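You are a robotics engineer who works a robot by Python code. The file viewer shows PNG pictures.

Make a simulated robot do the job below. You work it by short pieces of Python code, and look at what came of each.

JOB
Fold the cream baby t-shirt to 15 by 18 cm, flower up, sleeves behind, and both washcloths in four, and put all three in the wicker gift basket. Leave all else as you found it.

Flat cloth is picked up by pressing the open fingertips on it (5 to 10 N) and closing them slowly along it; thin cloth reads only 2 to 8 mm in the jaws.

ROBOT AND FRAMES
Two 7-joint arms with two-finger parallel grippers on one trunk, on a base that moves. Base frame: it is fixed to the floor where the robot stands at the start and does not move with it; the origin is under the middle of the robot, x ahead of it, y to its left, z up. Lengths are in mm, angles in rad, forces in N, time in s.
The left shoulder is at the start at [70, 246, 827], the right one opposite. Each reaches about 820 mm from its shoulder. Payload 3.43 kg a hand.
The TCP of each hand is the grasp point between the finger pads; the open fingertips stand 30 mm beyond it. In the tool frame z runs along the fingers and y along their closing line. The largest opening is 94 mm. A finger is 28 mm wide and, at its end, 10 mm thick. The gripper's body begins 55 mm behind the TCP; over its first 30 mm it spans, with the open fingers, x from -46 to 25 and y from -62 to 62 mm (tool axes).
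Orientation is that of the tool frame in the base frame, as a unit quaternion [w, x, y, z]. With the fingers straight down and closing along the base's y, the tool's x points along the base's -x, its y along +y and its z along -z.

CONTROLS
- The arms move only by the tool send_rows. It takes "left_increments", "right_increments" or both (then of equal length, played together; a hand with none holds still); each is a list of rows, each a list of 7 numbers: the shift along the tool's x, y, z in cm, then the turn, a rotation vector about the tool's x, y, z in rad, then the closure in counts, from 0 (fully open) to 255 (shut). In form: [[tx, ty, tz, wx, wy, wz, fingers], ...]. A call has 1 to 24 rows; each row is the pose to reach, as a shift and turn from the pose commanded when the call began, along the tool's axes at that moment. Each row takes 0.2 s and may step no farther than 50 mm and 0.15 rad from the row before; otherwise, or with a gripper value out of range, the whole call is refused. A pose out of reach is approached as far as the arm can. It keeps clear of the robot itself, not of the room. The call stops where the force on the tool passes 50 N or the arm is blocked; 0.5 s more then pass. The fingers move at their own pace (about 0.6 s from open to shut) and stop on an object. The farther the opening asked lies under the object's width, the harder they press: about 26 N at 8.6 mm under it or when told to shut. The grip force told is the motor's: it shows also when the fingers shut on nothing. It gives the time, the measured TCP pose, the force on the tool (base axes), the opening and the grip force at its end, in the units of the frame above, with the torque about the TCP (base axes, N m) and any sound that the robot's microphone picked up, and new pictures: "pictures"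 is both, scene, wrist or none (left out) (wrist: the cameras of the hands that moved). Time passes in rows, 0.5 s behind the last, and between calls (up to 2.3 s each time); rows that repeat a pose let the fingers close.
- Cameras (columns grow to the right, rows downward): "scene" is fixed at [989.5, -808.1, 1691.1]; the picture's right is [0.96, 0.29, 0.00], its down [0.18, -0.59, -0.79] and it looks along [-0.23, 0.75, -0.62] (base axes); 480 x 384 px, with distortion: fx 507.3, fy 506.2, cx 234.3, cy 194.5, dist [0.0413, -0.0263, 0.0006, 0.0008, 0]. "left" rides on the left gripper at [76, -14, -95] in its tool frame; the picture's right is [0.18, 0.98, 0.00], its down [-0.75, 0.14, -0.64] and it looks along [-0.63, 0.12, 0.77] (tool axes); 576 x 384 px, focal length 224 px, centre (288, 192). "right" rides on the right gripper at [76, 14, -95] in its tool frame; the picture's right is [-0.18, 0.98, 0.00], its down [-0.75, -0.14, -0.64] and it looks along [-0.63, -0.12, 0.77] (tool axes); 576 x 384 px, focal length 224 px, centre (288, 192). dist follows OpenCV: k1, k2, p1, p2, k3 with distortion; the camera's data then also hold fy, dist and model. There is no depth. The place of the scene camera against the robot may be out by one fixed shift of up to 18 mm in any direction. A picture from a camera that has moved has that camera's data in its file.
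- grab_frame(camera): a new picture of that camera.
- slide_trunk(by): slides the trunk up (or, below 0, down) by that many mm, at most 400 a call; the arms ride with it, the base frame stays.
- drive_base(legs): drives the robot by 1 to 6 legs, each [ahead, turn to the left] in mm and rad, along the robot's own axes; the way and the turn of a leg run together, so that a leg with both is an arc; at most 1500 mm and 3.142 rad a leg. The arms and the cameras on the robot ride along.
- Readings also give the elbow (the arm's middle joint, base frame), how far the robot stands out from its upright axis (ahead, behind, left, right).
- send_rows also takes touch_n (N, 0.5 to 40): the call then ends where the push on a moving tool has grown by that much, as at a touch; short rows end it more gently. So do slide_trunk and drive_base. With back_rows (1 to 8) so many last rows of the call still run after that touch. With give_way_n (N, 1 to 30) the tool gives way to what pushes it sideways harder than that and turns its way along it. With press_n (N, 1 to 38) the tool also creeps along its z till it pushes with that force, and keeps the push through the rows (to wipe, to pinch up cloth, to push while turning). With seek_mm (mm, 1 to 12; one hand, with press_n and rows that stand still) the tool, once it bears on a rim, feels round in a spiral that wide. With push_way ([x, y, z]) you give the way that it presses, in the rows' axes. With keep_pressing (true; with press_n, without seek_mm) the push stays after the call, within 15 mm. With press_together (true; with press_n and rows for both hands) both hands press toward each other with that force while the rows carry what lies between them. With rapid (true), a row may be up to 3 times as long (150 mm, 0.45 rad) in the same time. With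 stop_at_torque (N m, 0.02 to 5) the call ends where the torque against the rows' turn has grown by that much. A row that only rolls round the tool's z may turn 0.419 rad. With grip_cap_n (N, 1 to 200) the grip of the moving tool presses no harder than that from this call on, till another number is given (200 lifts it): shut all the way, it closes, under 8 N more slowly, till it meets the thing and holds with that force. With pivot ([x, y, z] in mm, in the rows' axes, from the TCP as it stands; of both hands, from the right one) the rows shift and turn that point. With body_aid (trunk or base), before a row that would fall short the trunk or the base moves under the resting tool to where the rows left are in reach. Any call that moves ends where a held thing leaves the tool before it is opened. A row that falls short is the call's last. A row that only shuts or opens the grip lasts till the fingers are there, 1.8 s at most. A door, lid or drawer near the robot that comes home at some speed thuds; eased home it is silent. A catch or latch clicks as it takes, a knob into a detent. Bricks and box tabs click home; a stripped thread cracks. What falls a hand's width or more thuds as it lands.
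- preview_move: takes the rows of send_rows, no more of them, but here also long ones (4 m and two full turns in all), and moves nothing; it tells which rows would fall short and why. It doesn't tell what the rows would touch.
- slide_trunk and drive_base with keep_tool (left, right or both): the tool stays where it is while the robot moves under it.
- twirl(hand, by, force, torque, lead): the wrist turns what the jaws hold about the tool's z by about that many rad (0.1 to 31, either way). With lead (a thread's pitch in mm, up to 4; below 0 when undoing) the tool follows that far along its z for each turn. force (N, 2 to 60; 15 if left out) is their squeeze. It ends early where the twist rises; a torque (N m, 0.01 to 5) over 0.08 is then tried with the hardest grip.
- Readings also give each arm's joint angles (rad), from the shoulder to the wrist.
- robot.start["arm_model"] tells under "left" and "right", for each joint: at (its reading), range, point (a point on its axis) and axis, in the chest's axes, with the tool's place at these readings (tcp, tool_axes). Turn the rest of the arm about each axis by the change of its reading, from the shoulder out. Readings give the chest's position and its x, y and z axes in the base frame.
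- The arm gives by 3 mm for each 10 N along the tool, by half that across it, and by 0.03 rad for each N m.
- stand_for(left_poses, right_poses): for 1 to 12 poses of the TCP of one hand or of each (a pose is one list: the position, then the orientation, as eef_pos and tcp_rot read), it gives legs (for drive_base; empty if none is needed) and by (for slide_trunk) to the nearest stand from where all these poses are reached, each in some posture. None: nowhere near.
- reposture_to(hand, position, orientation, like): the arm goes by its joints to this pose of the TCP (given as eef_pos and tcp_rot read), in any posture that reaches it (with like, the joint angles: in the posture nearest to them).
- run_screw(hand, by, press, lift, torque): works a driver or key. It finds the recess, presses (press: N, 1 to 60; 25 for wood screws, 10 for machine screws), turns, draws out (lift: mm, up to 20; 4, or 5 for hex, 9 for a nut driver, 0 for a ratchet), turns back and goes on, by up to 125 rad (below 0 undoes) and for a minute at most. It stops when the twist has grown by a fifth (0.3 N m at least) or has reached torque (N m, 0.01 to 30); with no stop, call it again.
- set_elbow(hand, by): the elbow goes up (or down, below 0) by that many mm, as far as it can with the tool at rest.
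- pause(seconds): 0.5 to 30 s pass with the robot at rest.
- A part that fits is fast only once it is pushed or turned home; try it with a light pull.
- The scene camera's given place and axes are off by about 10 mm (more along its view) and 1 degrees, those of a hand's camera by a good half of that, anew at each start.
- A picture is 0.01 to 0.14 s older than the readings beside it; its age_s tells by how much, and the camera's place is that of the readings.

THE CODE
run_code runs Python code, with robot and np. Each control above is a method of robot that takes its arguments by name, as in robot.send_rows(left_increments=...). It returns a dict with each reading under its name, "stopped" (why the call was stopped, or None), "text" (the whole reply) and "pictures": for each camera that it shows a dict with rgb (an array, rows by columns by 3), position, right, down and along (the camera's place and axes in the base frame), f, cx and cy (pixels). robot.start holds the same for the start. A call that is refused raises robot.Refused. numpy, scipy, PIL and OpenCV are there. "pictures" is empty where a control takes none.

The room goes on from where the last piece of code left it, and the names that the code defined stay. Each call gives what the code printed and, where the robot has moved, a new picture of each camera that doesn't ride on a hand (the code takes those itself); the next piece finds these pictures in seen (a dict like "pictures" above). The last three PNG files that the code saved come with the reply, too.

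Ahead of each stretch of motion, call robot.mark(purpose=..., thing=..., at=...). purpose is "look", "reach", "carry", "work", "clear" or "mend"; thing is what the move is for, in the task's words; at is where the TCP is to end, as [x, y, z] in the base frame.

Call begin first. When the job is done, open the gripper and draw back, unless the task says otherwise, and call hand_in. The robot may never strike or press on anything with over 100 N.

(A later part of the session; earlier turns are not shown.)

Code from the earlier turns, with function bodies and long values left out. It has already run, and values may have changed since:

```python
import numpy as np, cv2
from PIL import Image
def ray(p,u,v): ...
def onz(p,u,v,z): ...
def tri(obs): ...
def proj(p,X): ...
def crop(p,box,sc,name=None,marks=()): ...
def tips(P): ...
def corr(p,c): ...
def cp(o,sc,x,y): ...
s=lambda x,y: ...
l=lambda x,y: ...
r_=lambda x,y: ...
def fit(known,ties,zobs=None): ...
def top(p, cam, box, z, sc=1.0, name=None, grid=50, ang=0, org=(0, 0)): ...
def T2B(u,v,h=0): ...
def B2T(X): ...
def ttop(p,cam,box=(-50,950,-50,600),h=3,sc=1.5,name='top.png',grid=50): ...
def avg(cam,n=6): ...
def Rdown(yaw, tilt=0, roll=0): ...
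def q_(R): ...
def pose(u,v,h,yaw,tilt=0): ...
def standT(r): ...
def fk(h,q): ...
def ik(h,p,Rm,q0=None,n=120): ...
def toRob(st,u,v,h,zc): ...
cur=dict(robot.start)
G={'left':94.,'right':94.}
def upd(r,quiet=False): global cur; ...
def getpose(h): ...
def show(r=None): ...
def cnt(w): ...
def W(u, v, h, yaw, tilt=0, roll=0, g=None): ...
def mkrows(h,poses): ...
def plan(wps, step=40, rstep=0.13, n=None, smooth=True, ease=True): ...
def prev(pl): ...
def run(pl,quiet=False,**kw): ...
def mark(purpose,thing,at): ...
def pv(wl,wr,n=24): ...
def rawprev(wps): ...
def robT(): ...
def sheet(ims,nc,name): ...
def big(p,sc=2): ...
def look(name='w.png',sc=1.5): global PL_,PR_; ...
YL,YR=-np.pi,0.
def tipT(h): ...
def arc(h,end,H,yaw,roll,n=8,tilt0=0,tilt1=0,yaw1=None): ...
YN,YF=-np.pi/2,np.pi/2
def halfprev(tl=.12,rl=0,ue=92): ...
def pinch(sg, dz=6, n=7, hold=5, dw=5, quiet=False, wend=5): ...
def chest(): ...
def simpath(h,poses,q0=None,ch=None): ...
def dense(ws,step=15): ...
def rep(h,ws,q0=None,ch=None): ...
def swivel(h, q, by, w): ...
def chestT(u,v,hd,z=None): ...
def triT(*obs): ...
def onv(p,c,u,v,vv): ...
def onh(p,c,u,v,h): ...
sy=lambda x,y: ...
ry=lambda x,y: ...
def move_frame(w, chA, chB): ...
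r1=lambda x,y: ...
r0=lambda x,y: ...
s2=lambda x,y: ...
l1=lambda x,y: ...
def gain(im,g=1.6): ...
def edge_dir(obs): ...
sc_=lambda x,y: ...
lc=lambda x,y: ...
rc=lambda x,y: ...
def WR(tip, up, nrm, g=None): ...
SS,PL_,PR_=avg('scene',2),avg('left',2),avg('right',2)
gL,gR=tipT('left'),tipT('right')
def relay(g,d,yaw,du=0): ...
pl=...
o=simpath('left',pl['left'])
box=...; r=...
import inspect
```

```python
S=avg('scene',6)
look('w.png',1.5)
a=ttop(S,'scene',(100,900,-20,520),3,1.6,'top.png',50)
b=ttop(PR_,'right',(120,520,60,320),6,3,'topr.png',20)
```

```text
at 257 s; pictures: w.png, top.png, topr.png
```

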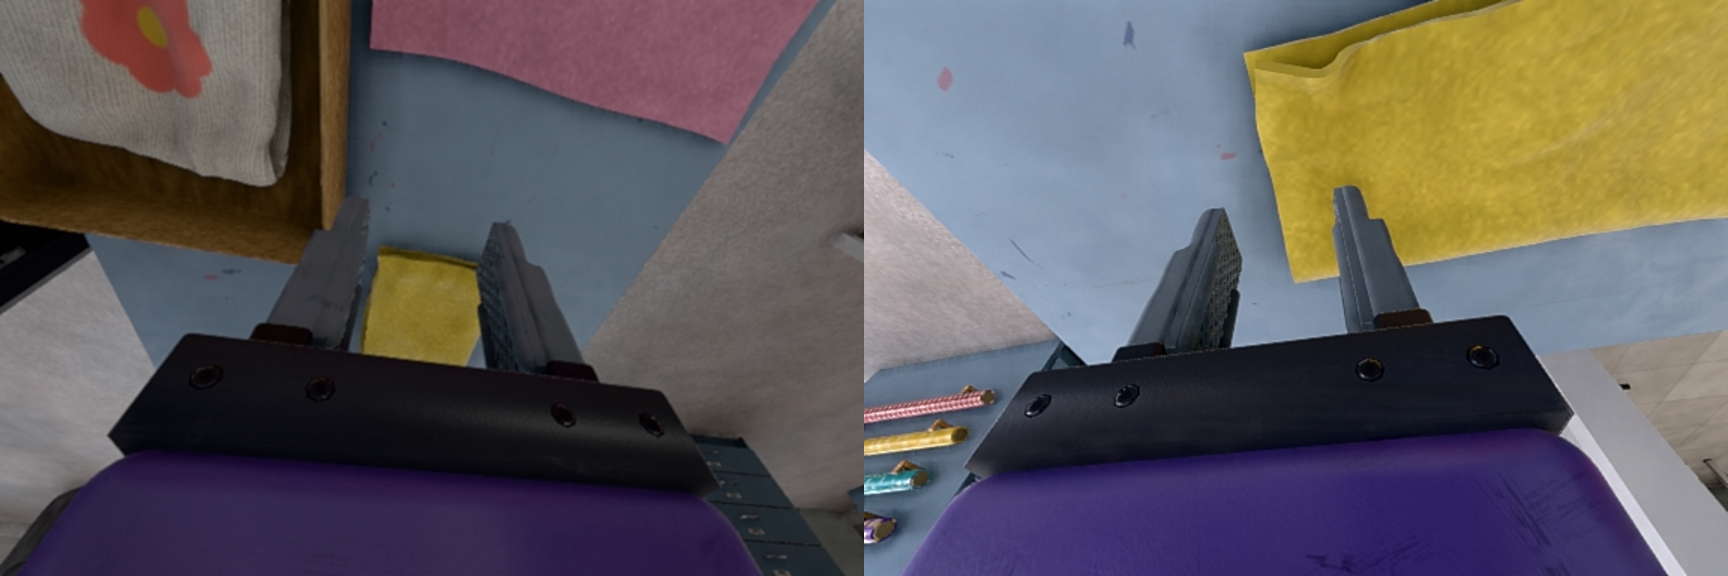

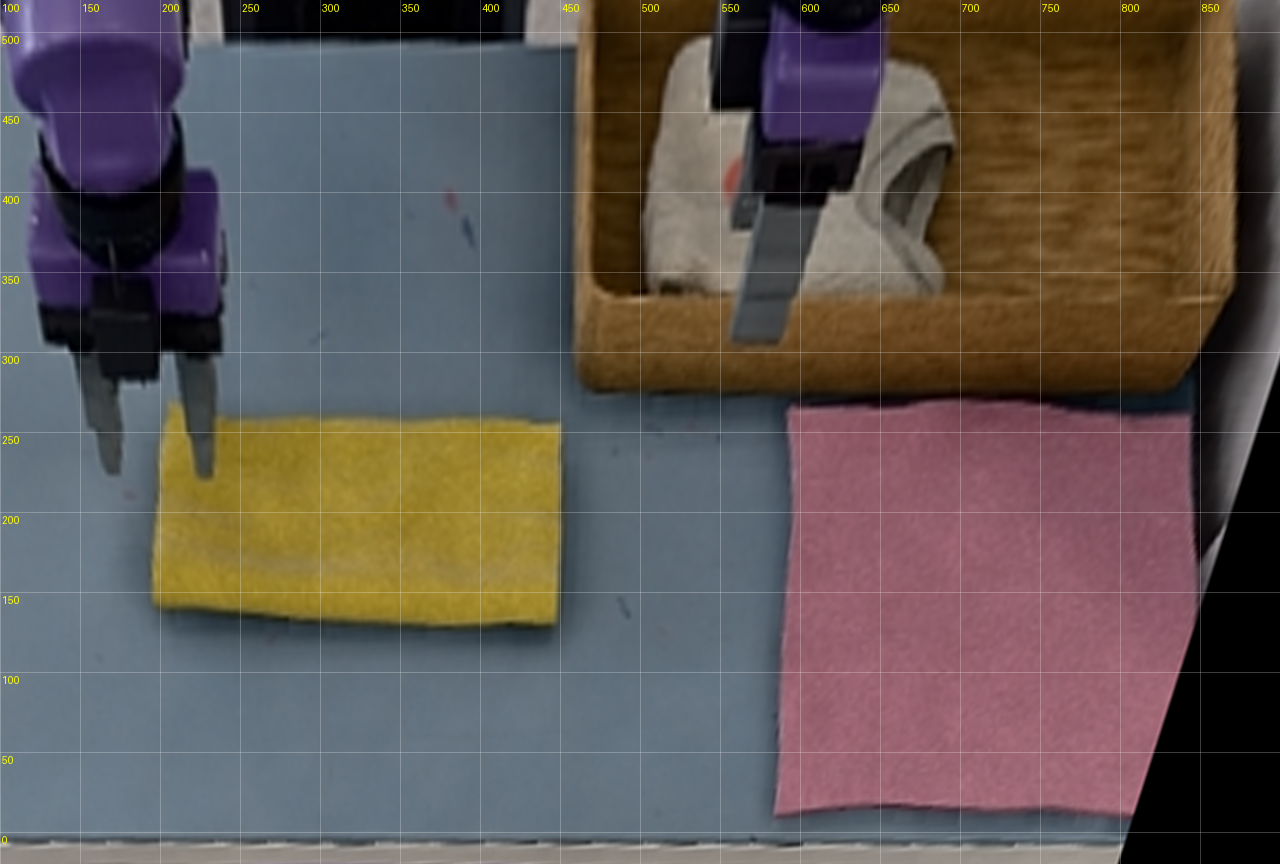

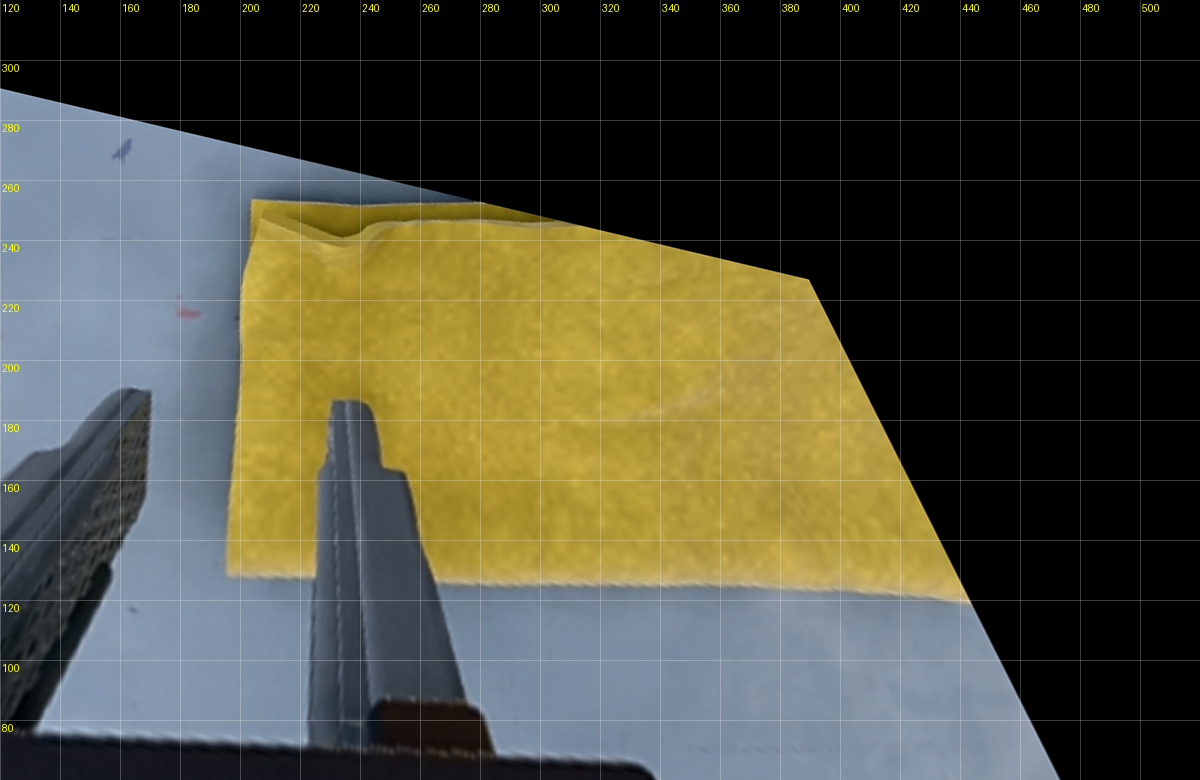

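```python
print(cur['left_joint angles'],cur['right_joint angles'])
print([ (j['range']) for j in robot.start['arm_model']['left']['joints']] if 'joints' in robot.start['arm_model']['left'] else robot.start['arm_model']['left'].keys())
p,R=getpose('left');w0=(p,R,None)
for name,ye,v0,v1,rl in (('YL',YL,440,345,-.5),('YR',YR,325,420,-.5)):
    print(name)
    ws=[w0,W(660,190,130,YN),W(445,185,20,YN,0,-.2),W(400,185,210,YN),W(750,v0,210,ye,0),W(750,v0,135,ye,0),W(750,v1,35,ye,0,rl)]
    rep('left',ws)
print('right')
p,R=getpose('right');w0=(p,R,None)
rep('right',[w0,W(206,192,17,YN-.06,0,.12),W(320,190,95,YN),W(415,186,22,YN,0,-.4)])
```

```text
[2.325, 0.456, 0.586, 2.012, -0.787, -0.995, -0.401] [1.593, 0.895, 1.171, 2.025, -1.314, -1.454, 1.733]
dict_keys(['at', 'range', 'point', 'axis', 'slides', 'tcp', 'tool_axes'])
YL
[660. 190. 130.] q [ 2.49  0.38  0.16  1.91 -0.44 -0.81  0.54] err 0.000 elbow [718. 415. 592.] max u 731
[445. 185.  20.] q [ 2.07  0.03  0.45  1.74 -0.41 -0.48  0.7 ] err 0.001 elbow [621. 326. 511.] max u 713
[400. 185. 210.] q [ 2.52 -0.07  0.64  1.72 -0.11 -1.06  1.01] err 0.001 elbow [577. 402. 615.] max u 616
[750. 440. 210.] q [ 2.3   2.28  1.17  2.48 -0.37 -2.83  0.03] err 0.217 elbow [821. 733. 275.] max u 887
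[750. 440. 135.] q [ 2.39  2.54  0.82  2.48 -0.85 -2.78 -0.22] err 0.222 elbow [764. 748. 216.] max u 812
[750. 345.  35.] q [ 2.94  2.07 -0.33  1.95 -0.56 -2.83  0.21] err 0.596 elbow [844. 620. 245.] max u 849
YR
[660. 190. 130.] q [ 2.49  0.38  0.16  1.91 -0.44 -0.81  0.54] err 0.000 elbow [718. 415. 592.] max u 731
[445. 185.  20.] q [ 2.07  0.03  0.45  1.74 -0.41 -0.48  0.7 ] err 0.001 elbow [621. 326. 511.] max u 713
[400. 185. 210.] q [ 2.52 -0.07  0.64  1.72 -0.11 -1.06  1.01] err 0.001 elbow [577. 402. 615.] max u 616
[750. 325. 210.] q [ 2.91 -0.08 -0.46  2.31  0.49 -0.79  1.01] err 0.057 elbow [594. 499. 671.] max u 652
[750. 325. 135.] q [ 2.7   0.04 -0.42  2.31  0.46 -0.51  0.89] err 0.001 elbow [635. 448. 646.] max u 635
[750. 420.  35.] q [ 2.94  0.89 -1.07  2.48 -0.78  0.6   0.62] err 0.221 elbow [842. 570. 550.] max u 842
right
[206. 192.  17.] q [ 1.49  0.96  1.19  2.   -1.42 -1.26  1.59] err 0.002 elbow [-95. 333. 368.] max u -86
[320. 190.  95.] q [ 1.66  0.55  1.25  1.88 -1.13 -1.53  1.87] err 0.001 elbow [  7. 268. 409.] max u 7
[415. 186.  22.] q [ 1.51 -0.16  1.1   1.14 -0.92 -1.84  1.99] err 0.000 elbow [207. 270. 365.] max u 207
at 257 s; pictures: none, as the robot has not moved
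```

```python
tg=W(206,192,17,YN-.06,0,.12,40)
mark('reach','yellow washcloth',tg[0])
pl=plan({'right':[tg],'left':[W(660,190,130,YN,0,0,50)]})
o=simpath('left',pl['left']);print(max(x[2][0] for x in o),len(o))
r=run(pl)
r=pinch({'right':+1},dz=6,hold=5,n=7)
print(tipT('right'),tipT('left'))
look()
```

```text
730.7307049655335 14
stopped: None t 260.0 
 left: tip(T) [659.5 190.4 130.4] F [-0.8, -0.1, 0.3] w 49.7 g 0.2 elbow(T) [717. 415. 594.] q [2.49, 0.38, 0.16, 1.92, -0.45, -0.8, 0.55]
 right: tip(T) [205.9 192.2  17.2] F [-0.5, -0.8, 1.2] w 40.7 g 0.0 elbow(T) [-95. 332. 371.] q [1.5, 0.96, 1.18, 2.0, -1.43, -1.25, 1.58]
["left joints allow a turn about the tool's z of: [4.189, -3.316]", "right joints allow a turn about the tool's z of: [1.396, -4.538]"]
stopped: None t 263.2 
 left: tip(T) [659.8 191.1 131.1] F [-0.3, -0.2, 0.0] w 49.7 g 0.2 elbow(T) [717. 416. 594.] q [2.49, 0.38, 0.16, 1.92, -0.45, -0.8, 0.55]
 right: tip(T) [224.9 190.5   6.2] F [-3.0, -1.3, 5.7] w 10.4 g 24.7 elbow(T) [-79. 319. 366.] q [1.48, 0.89, 1.16, 1.96, -1.45, -1.22, 1.61]
[224.92 190.55   6.15] [659.83 191.11 131.12]
at 263 s; pictures: scene, w.png
```

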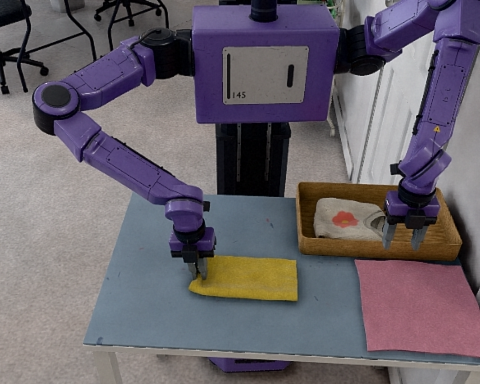

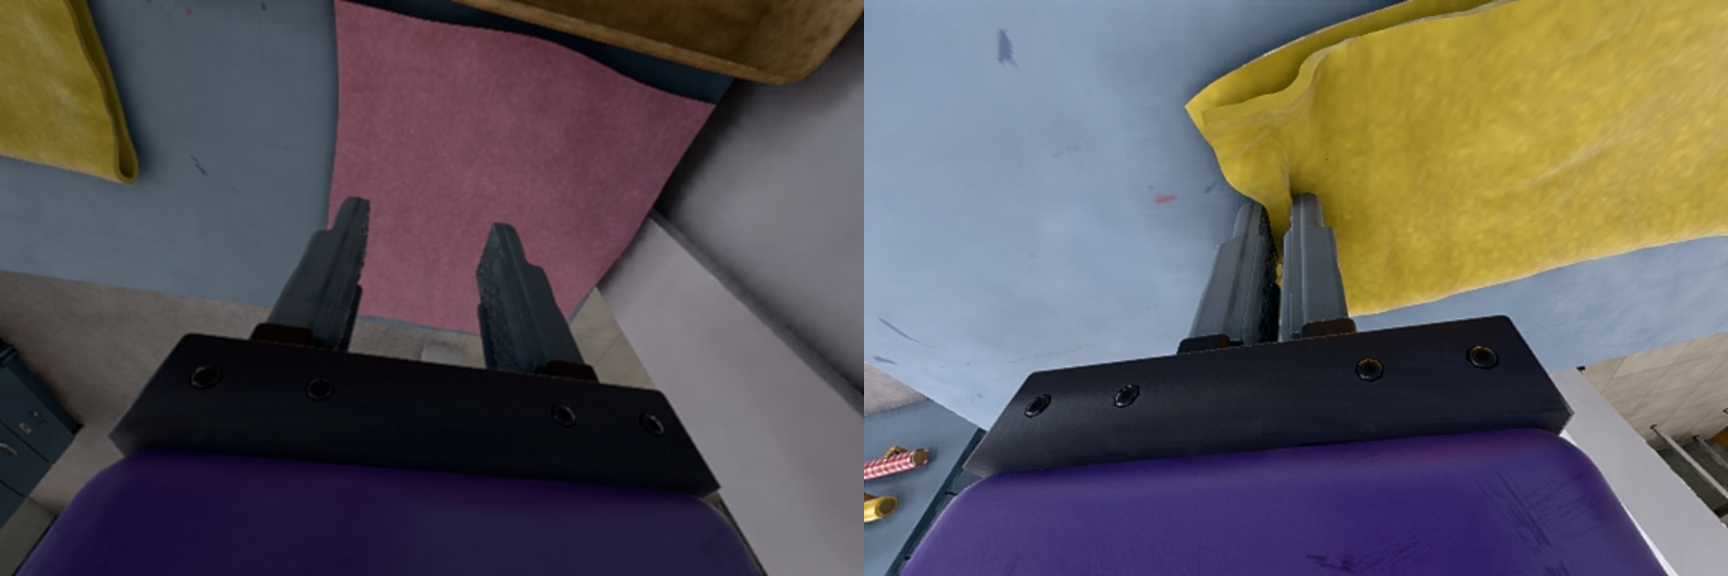

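```python
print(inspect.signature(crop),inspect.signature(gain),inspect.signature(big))
S=avg('scene',6);PR_=avg('right',4)
im1=Image.fromarray(PR_['rgb'][30:230,190:390]).resize((900,900),Image.BICUBIC)
im2=Image.fromarray(S['rgb'][230:320,170:310]).resize((980,630),Image.BICUBIC)
sheet([im1,im2],2,'c.png')
```

```text
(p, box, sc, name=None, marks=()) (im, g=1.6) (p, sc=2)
at 263 s; pictures: c.png
```

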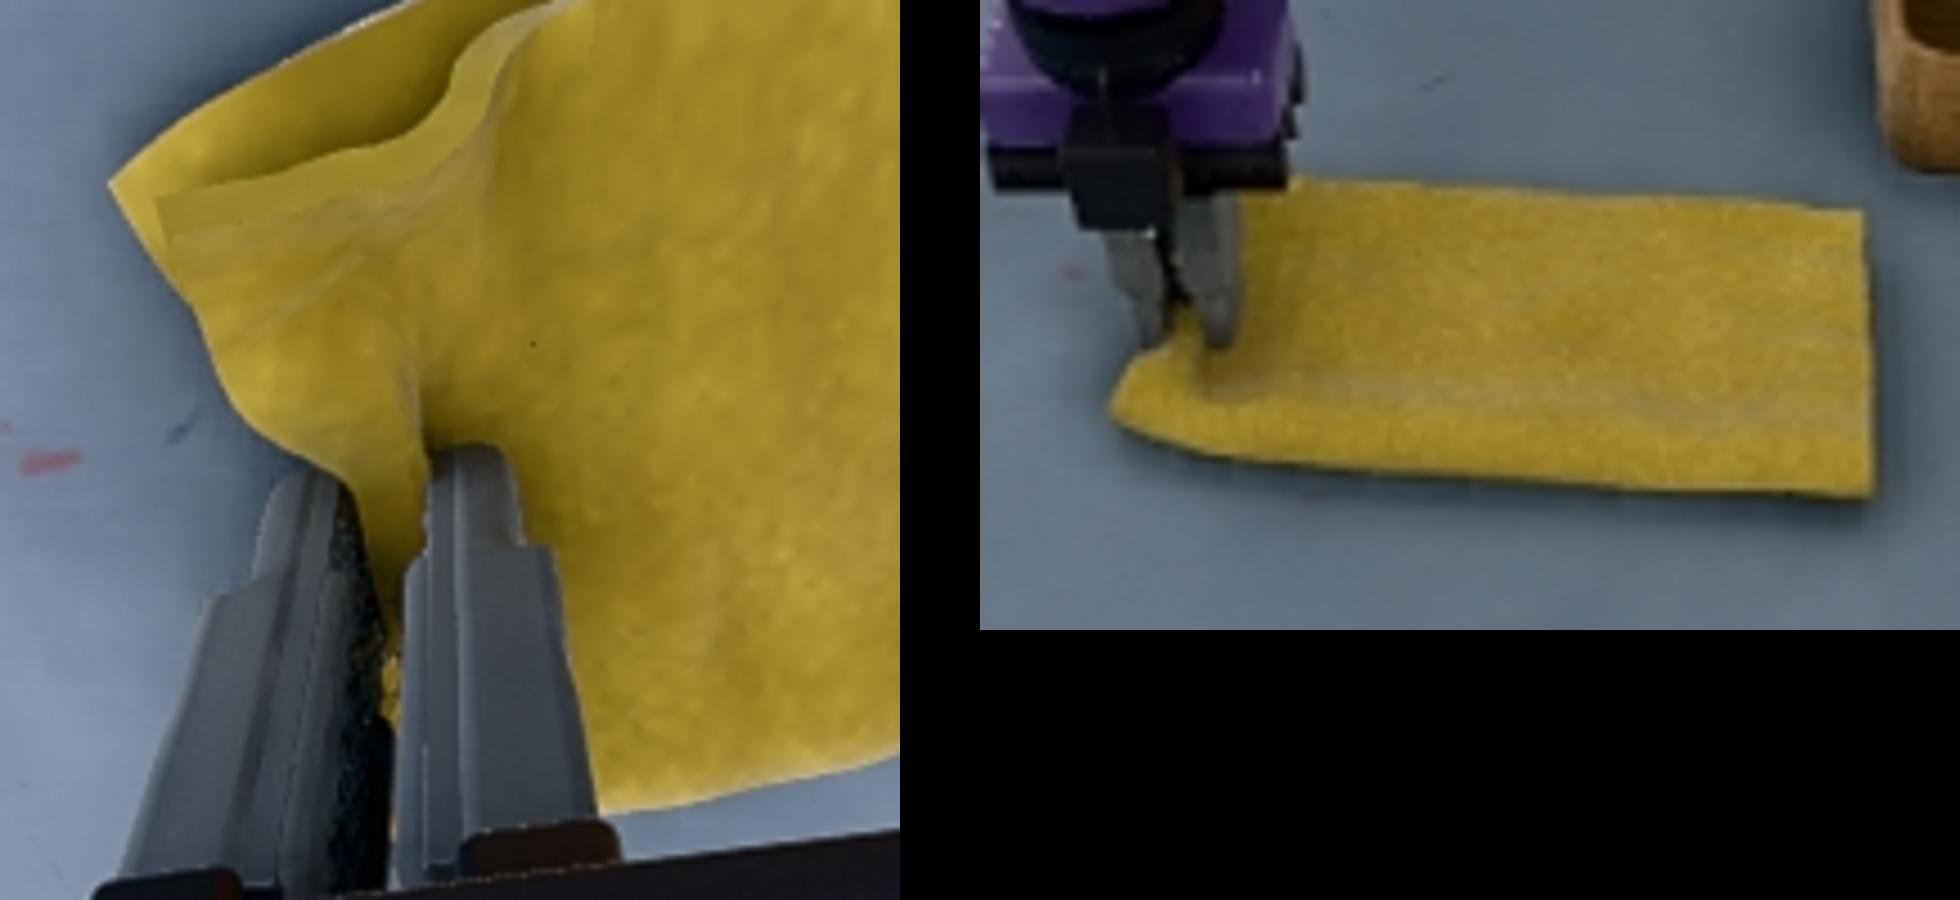

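```python
end=(413,186,27)
ws=arc('right',end,72,YN-.06,-.42,yaw1=YN)
mark('work','yellow washcloth',ws[-1][0])
pl=plan({'right':ws},step=26)
r=run(pl)
S=avg('scene',6);look()
im2=Image.fromarray(S['rgb'][220:320,200:340]).resize((980,700),Image.BICUBIC);im2.save('c.png')
```

```text
stopped: None t 266.5 
 left: tip(T) [660.3 190.6 130.5] F [-0.1, 0.1, -0.3] w 49.7 g 0.1 elbow(T) [719. 416. 593.] q [2.49, 0.38, 0.17, 1.92, -0.46, -0.8, 0.56]
 right: tip(T) [413.1 185.9  24.1] F [-0.1, 0.2, 1.4] w 9.4 g 22.6 elbow(T) [213. 272. 368.] q [1.52, -0.18, 1.07, 1.12, -0.88, -1.85, 1.98]
["right joints allow a turn about the tool's z of: [1.222, -5.411]"]
at 266 s; pictures: scene, w.png, c.png
```

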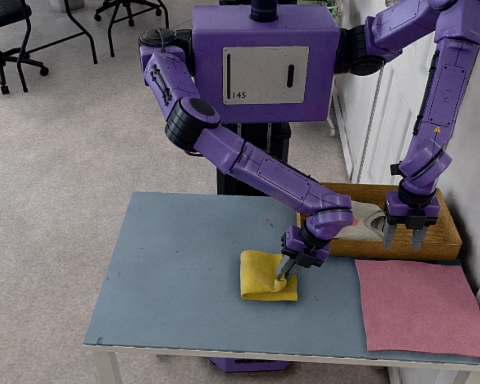

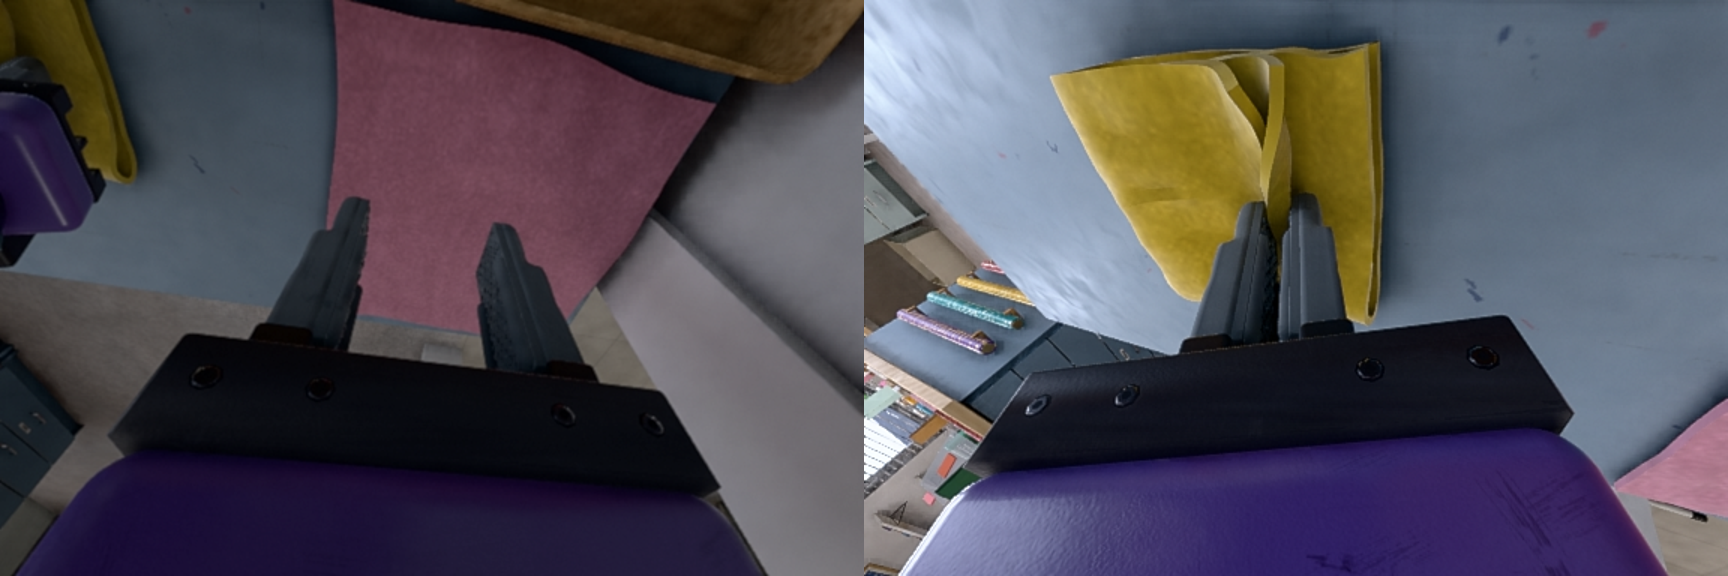

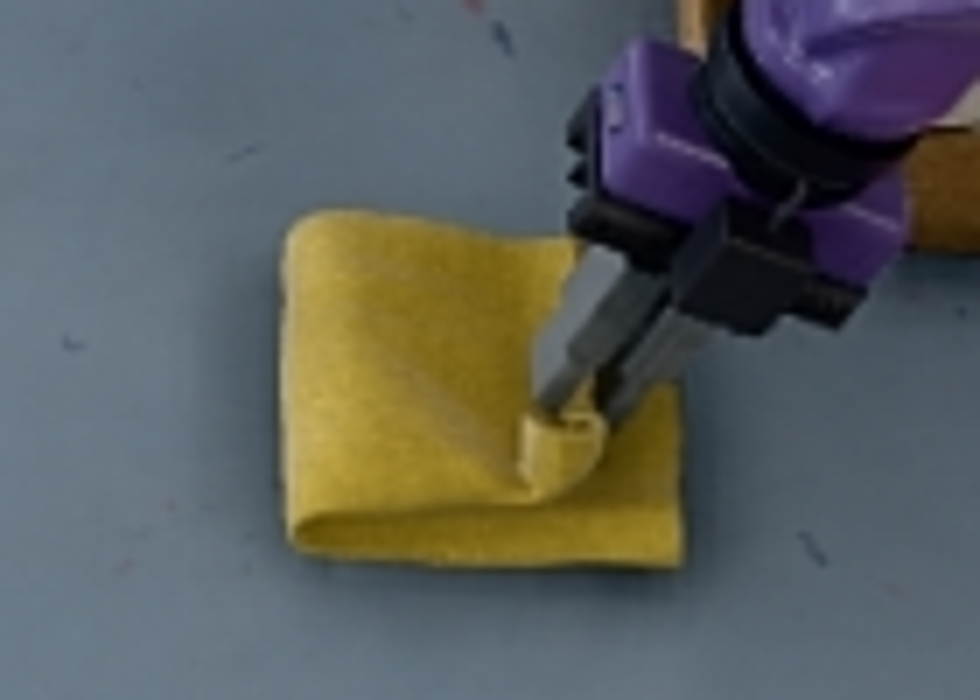

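```python
a=ttop(S,'scene',(280,500,90,300),8,4,None,20);b=ttop(PR_,'right',(280,500,90,300),6,4,None,20)
sheet([a,b],2,'c.png')
print(onh(PR_,'right',(1380-864)/1.5,43/1.5,4),onh(PR_,'right',(1372-864)/1.5,322/1.5,4))
# raised corner, seen by both cameras
print(triT((PR_,'right',(1275-864)/1.5,62/1.5),(S,'scene',200+578/7,220+235/7)))
```

```text
[450. 243.   4.] [443. 114.   4.]
(array([420., 247.,  27.]), [4.3, 4.3])
at 266 s; pictures: c.png
```

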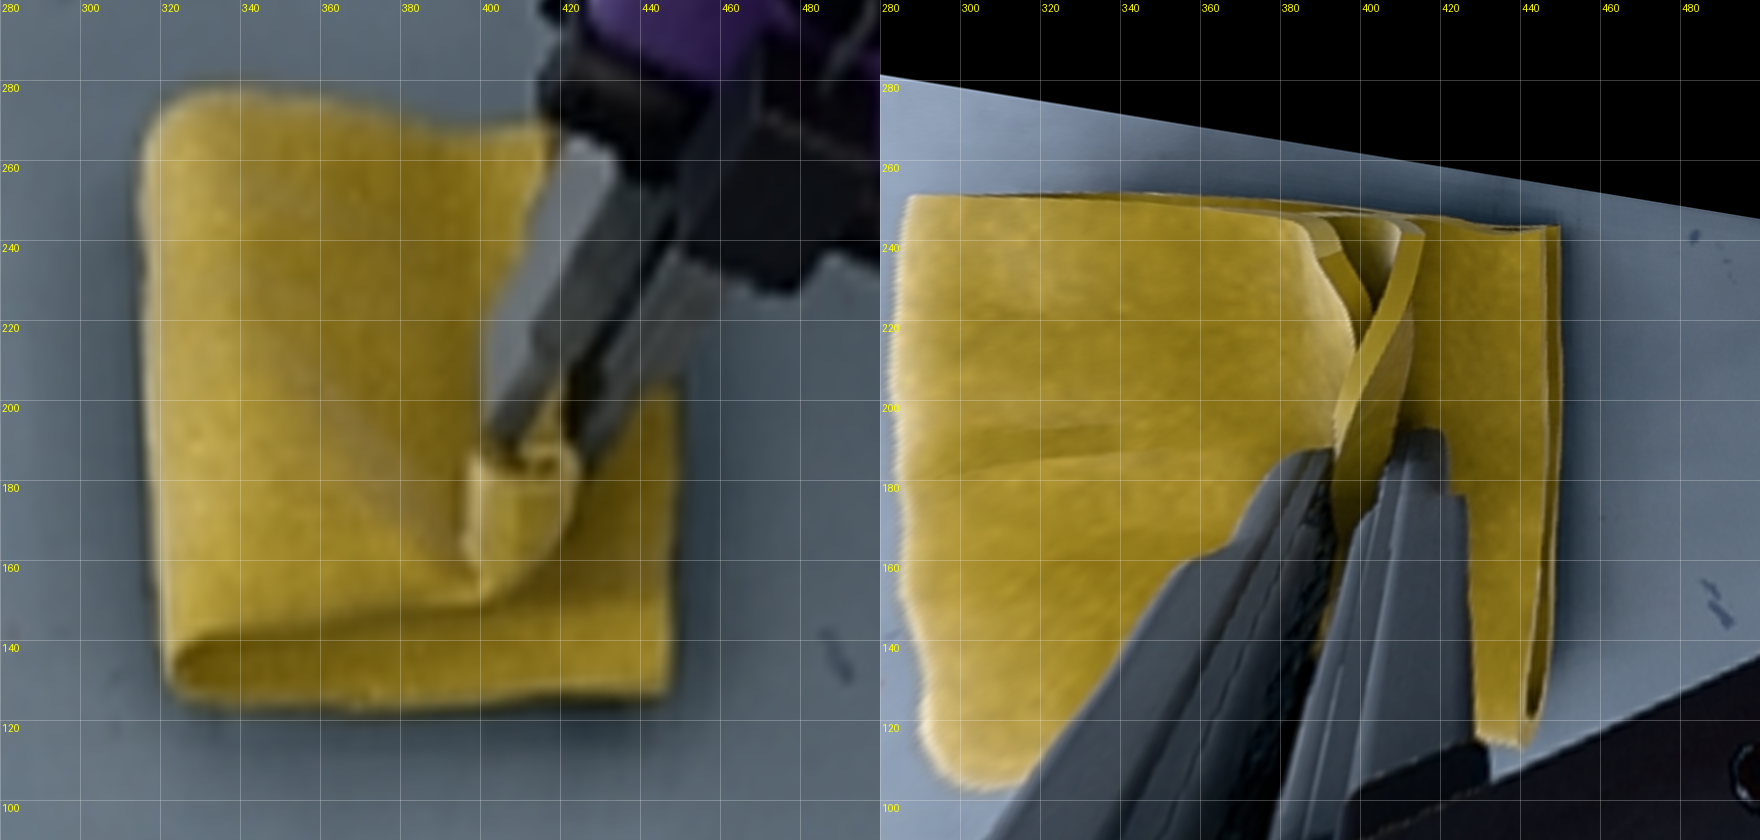

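```python
ws=[W(421,185,23,YN,0,-.42,0),W(425,185,22,YN,0,-.35,14),W(440,185,21,YN,0,-.1,44)]
mark('work','yellow washcloth',ws[-1][0])
pl=plan({'right':ws},step=8,rstep=.09)
r=run(pl)
ws=[W(441,185,55,YN,0,-.05,46),W(380,190,110,YN,0,0,46),W(230,200,130,YN,0,0,40)]
mark('clear','yellow washcloth',ws[-1][0])
r=run(plan({'right':ws},step=40))
S=avg('scene',6);look()
a=ttop(S,'scene',(280,500,90,300),8,4,None,20)
im2=Image.fromarray(S['rgb'][220:320,200:340]).resize((980,700),Image.BICUBIC);sheet([a,im2],2,'c.png')
```

```text
stopped: None t 268.3 
 left: tip(T) [660.2 190.7 130.6] F [-0.4, 0.0, -0.1] w 49.7 g 0.1 elbow(T) [719. 416. 593.] q [2.49, 0.38, 0.17, 1.92, -0.46, -0.8, 0.56]
 right: tip(T) [440.4 185.   20.6] F [-0.8, -0.6, 0.9] w 44.3 g 0.0 elbow(T) [160. 256. 368.] q [1.51, 0.01, 1.18, 1.34, -1.12, -1.51, 1.88]
["right joints allow a turn about the tool's z of: [1.571, -4.887]"]
stopped: None t 270.6 
 left: tip(T) [660.4 190.5 130.4] F [-0.1, 0.1, 0.3] w 49.7 g 0.1 elbow(T) [719. 416. 593.] q [2.48, 0.38, 0.17, 1.92, -0.46, -0.8, 0.56]
 right: tip(T) [229.7 200.4 129.7] F [-0.3, -0.5, 0.2] w 41.4 g 0.1 elbow(T) [-78. 317. 426.] q [1.76, 0.88, 1.22, 2.1, -1.09, -1.59, 1.76]
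["right joints allow a turn about the tool's z of: [2.793, -5.236]"]
at 271 s; pictures: scene, w.png, c.png
```

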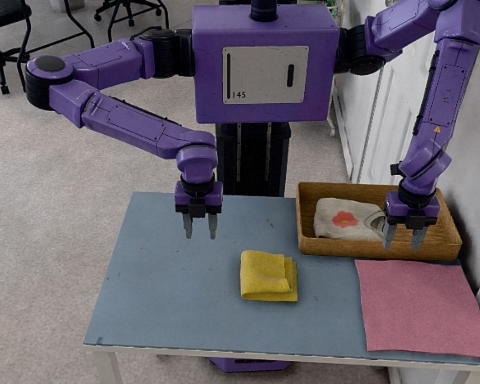

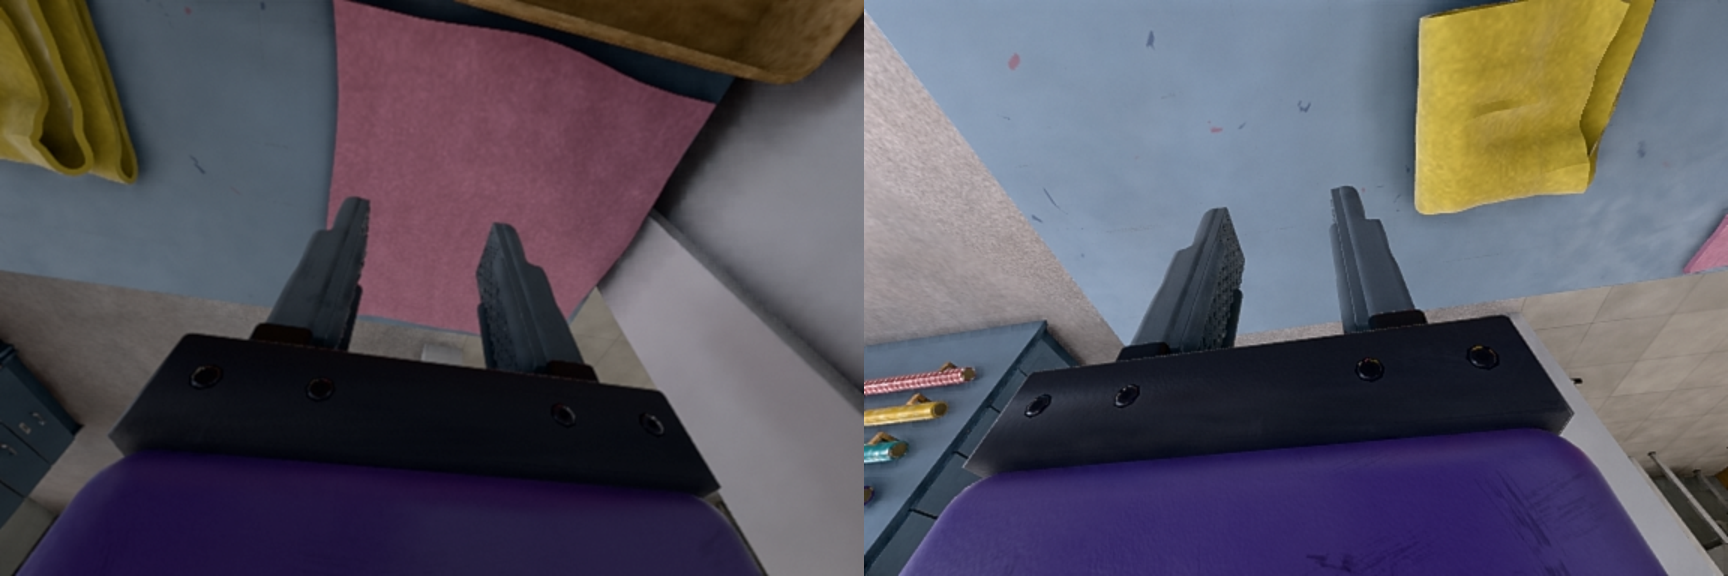

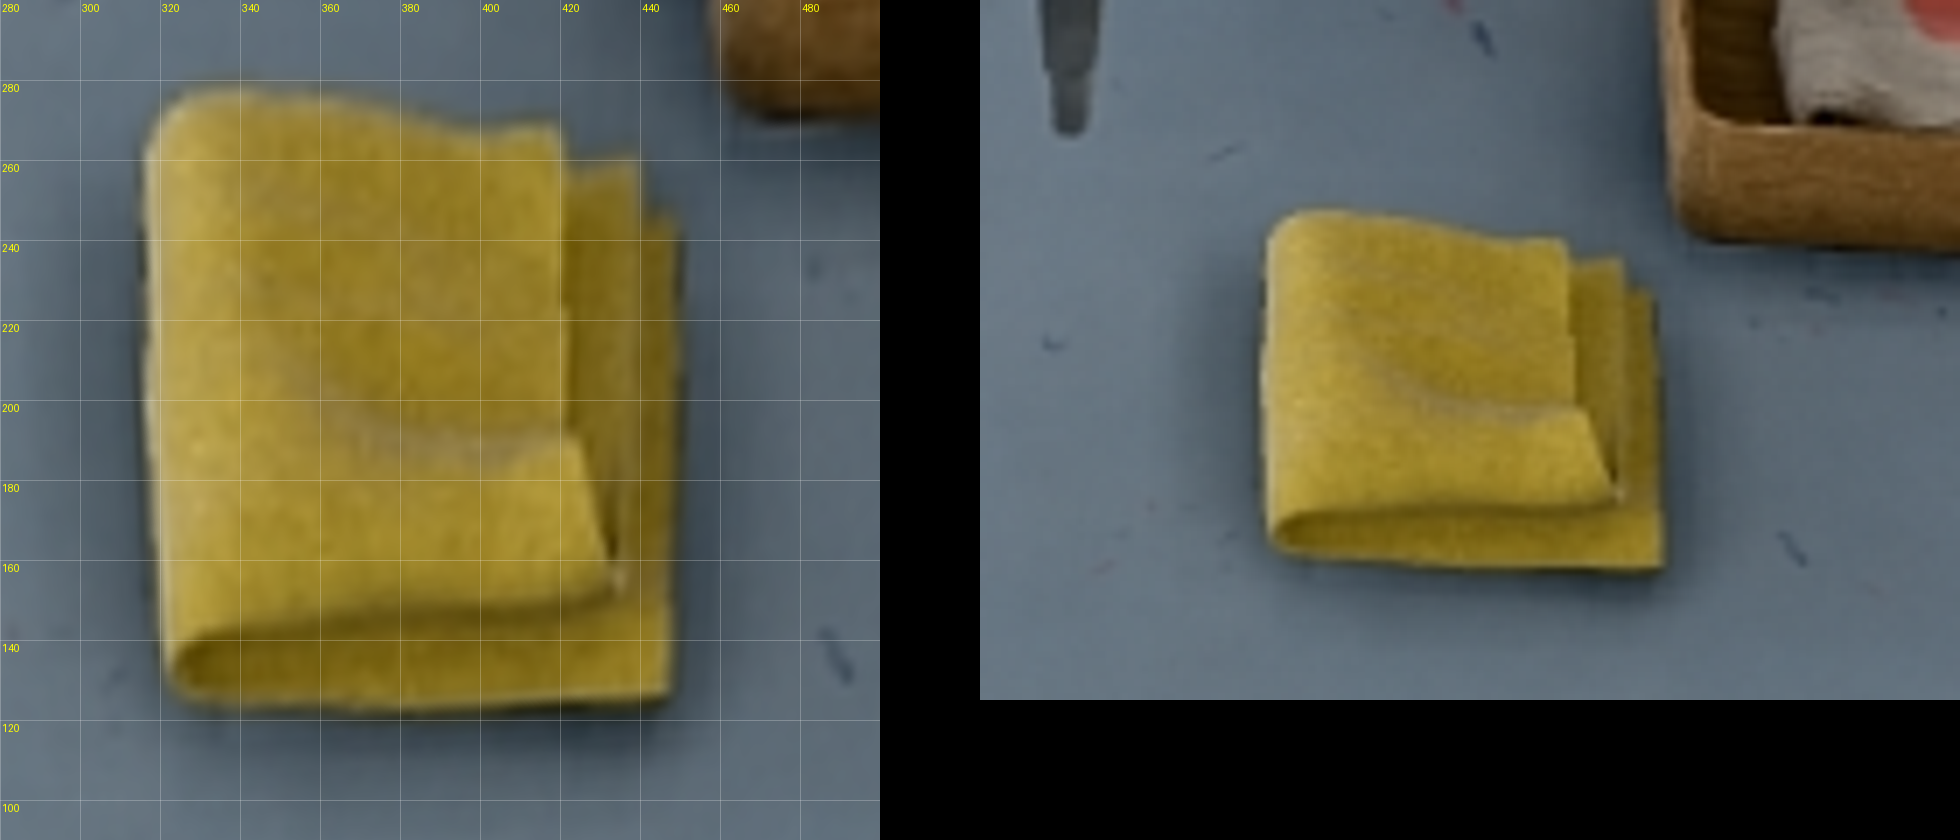

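```python
p,R=getpose('left');w0=(p,R,None)
q=rep('left',[w0,W(430,185,30,YN,0,-.2),W(405,185,8,YN,0,-.5),W(370,185,190,YN,0,0)])
c,M=chest()
for back in (80,120,160):
    d=-M[:,0]*back;d[2]=0
    print('back',back,B2T(c+d).round())
    a=W(370,185,190,YN,0,0);a=(a[0]+d,a[1],None)
    rep('left',[a,W(600,380,195,YN/2),W(755,440,190,YR,0,0),W(755,440,125,YR,0,0.1),W(755,345,25,YR,0,.5)],q,(c+d,M))
PL_=avg('left',4)
Image.fromarray(PL_['rgb'][0:140,0:140]).resize((980,980),Image.BICUBIC).point(lambda x:min(255,x*1.5)).save('c.png')
```

```text
[430. 185.  30.] q [ 2.08  0.01  0.47  1.73 -0.41 -0.5   0.75] err 0.001 elbow [613. 327. 516.] max u 714
[405. 185.   8.] q [ 1.84  0.29  0.63  1.69 -0.45 -0.41  0.49] err 0.000 elbow [690. 321. 450.] max u 690
[370. 185. 190.] q [ 2.45 -0.15  0.67  1.66 -0.14 -1.03  1.07] err 0.002 elbow [557. 388. 601.] max u 677
back 80 [336. 715. 397.]
[600. 380. 195.] q [ 2.94  0.2   0.12  2.37 -0.2  -0.73  1.26] err 0.007 elbow [652. 591. 669.] max u 652
[755. 440. 190.] q [ 2.87 -0.1  -0.57  2.4   0.59 -0.7   0.78] err 0.103 elbow [585. 569. 670.] max u 679
[755. 440. 125.] q [ 2.62 -0.02 -0.5   2.32  0.59 -0.57  0.77] err 0.001 elbow [614. 506. 635.] max u 614
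[755. 345.  25.] q [ 1.94 -0.08 -0.42  1.51  0.65 -1.18  1.34] err 0.000 elbow [607. 392. 478.] max u 611
back 120 [332. 755. 397.]
[600. 380. 195.] q [ 2.84  0.19  0.13  2.23 -0.16 -0.78  1.24] err 0.002 elbow [647. 604. 660.] max u 647
[755. 440. 190.] q [ 2.94  0.2  -0.42  2.27  0.01 -0.71  1.34] err 0.003 elbow [663. 635. 667.] max u 663
[755. 440. 125.] q [ 2.67  0.24 -0.36  2.18 -0.02 -0.62  1.35] err 0.001 elbow [678. 570. 633.] max u 678
[755. 345.  25.] q [ 1.94  0.19 -0.13  1.3   0.24 -1.3   1.67] err 0.000 elbow [671. 444. 471.] max u 678
back 160 [328. 795. 397.]
[600. 380. 195.] q [ 2.74  0.19  0.15  2.07 -0.14 -0.84  1.23] err 0.002 elbow [645. 618. 648.] max u 645
[755. 440. 190.] q [ 2.86  0.27 -0.34  2.13 -0.03 -0.77  1.45] err 0.001 elbow [676. 656. 655.] max u 676
[755. 440. 125.] q [ 2.61  0.29 -0.29  2.04 -0.05 -0.71  1.46] err 0.001 elbow [686. 597. 620.] max u 686
[755. 345.  25.] q [ 1.82  0.22 -0.05  1.06  0.25 -1.48  1.76] err 0.000 elbow [674. 479. 439.] max u 686
at 271 s; pictures: c.png
```

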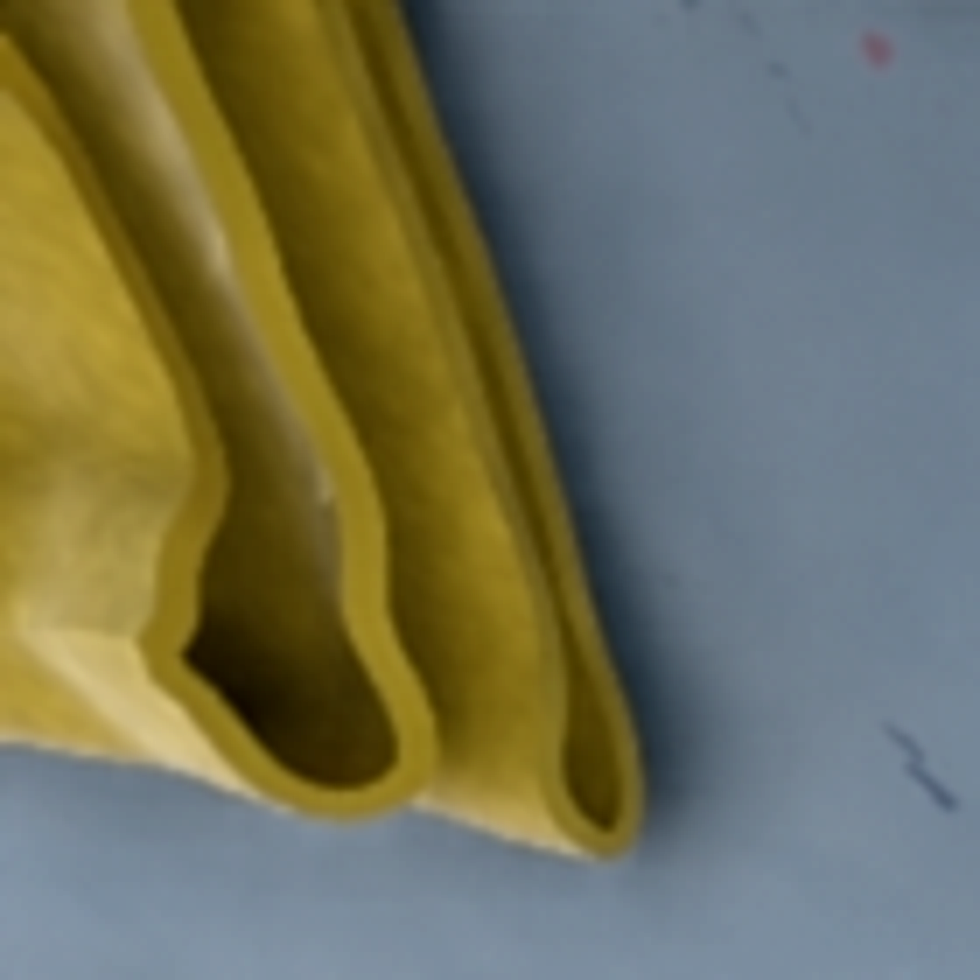

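```python
a=W(370,185,190,YN,0,0)
for rl in (.35,.5):
    ws=[a,W(600,260,195,YN/2,0,rl/2),W(757,400,190,YR,0,rl),W(757,415,130,YR,0,rl),W(757,345,25,YR,0,.5)]
    rep('left',ws,q)
print(robot.start['arm_model']['left']['range'])
```

```text
[600. 260. 195.] q [ 2.76  0.05  0.21  2.12 -0.07 -0.96  1.36] err 0.001 elbow [619. 459. 655.] max u 619
[757. 400. 190.] q [ 2.89  0.15 -0.41  2.3   0.01 -1.02  1.51] err 0.002 elbow [660. 500. 666.] max u 660
[757. 415. 130.] q [ 2.71  0.21 -0.42  2.33 -0.1  -0.77  1.47] err 0.001 elbow [682. 459. 642.] max u 682
[757. 345.  25.] q [ 2.16  0.25 -0.19  1.84 -0.   -0.91  1.6 ] err 0.000 elbow [698. 353. 529.] max u 698
[600. 260. 195.] q [ 2.73  0.    0.22  2.07 -0.04 -1.04  1.4 ] err 0.001 elbow [605. 450. 651.] max u 605
[757. 400. 190.] q [ 2.77  0.13 -0.37  2.2   0.08 -1.18  1.58] err 0.002 elbow [657. 467. 653.] max u 657
[757. 415. 130.] q [ 2.6   0.18 -0.37  2.22 -0.02 -0.95  1.54] err 0.001 elbow [676. 430. 626.] max u 676
[757. 345.  25.] q [ 2.16  0.24 -0.2   1.84  0.01 -0.9   1.59] err 0.002 elbow [696. 352. 528.] max u 696
[[-1.15192, 2.96706], [-0.40143, 2.56563], [-2.56563, 2.56563], [0.03491, 2.51327], [-2.86234, 2.86234], [-2.86234, 2.86234], [-3.00197, 3.00197]]
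at 271 s; pictures: none, as the robot has not moved
```

```python
tg=W(436,185,62,YN-.03,0,-.2,62)
mark('reach','yellow washcloth',W(430,185,14,YN-.03,0,-.2)[0])
PLa=PL_
r=run(plan({'left':[W(520,187,110,YN-.02,0,-.1,58),tg]},step=42))
PL_=avg('left',4);S=avg('scene',4)
gain(big(PL_,2.5),1.4).save('w.png')
ttop(PL_,'left',(300,500,90,290),15,4.5,'c.png',20);
```

```text
stopped: None t 272.7 
 left: tip(T) [435.1 186.   61.9] F [0.5, -0.4, 0.5] w 63.0 g 0.1 elbow(T) [623. 339. 538.] q [2.17, 0.05, 0.49, 1.78, -0.35, -0.57, 0.71]
 right: tip(T) [229.4 200.3 129.4] F [-0.4, -0.5, 0.4] w 41.4 g 0.1 elbow(T) [-78. 317. 426.] q [1.76, 0.88, 1.22, 2.1, -1.09, -1.59, 1.76]
["left joints allow a turn about the tool's z of: [4.363, -2.269]"]
at 273 s; pictures: scene, w.png, c.png
```

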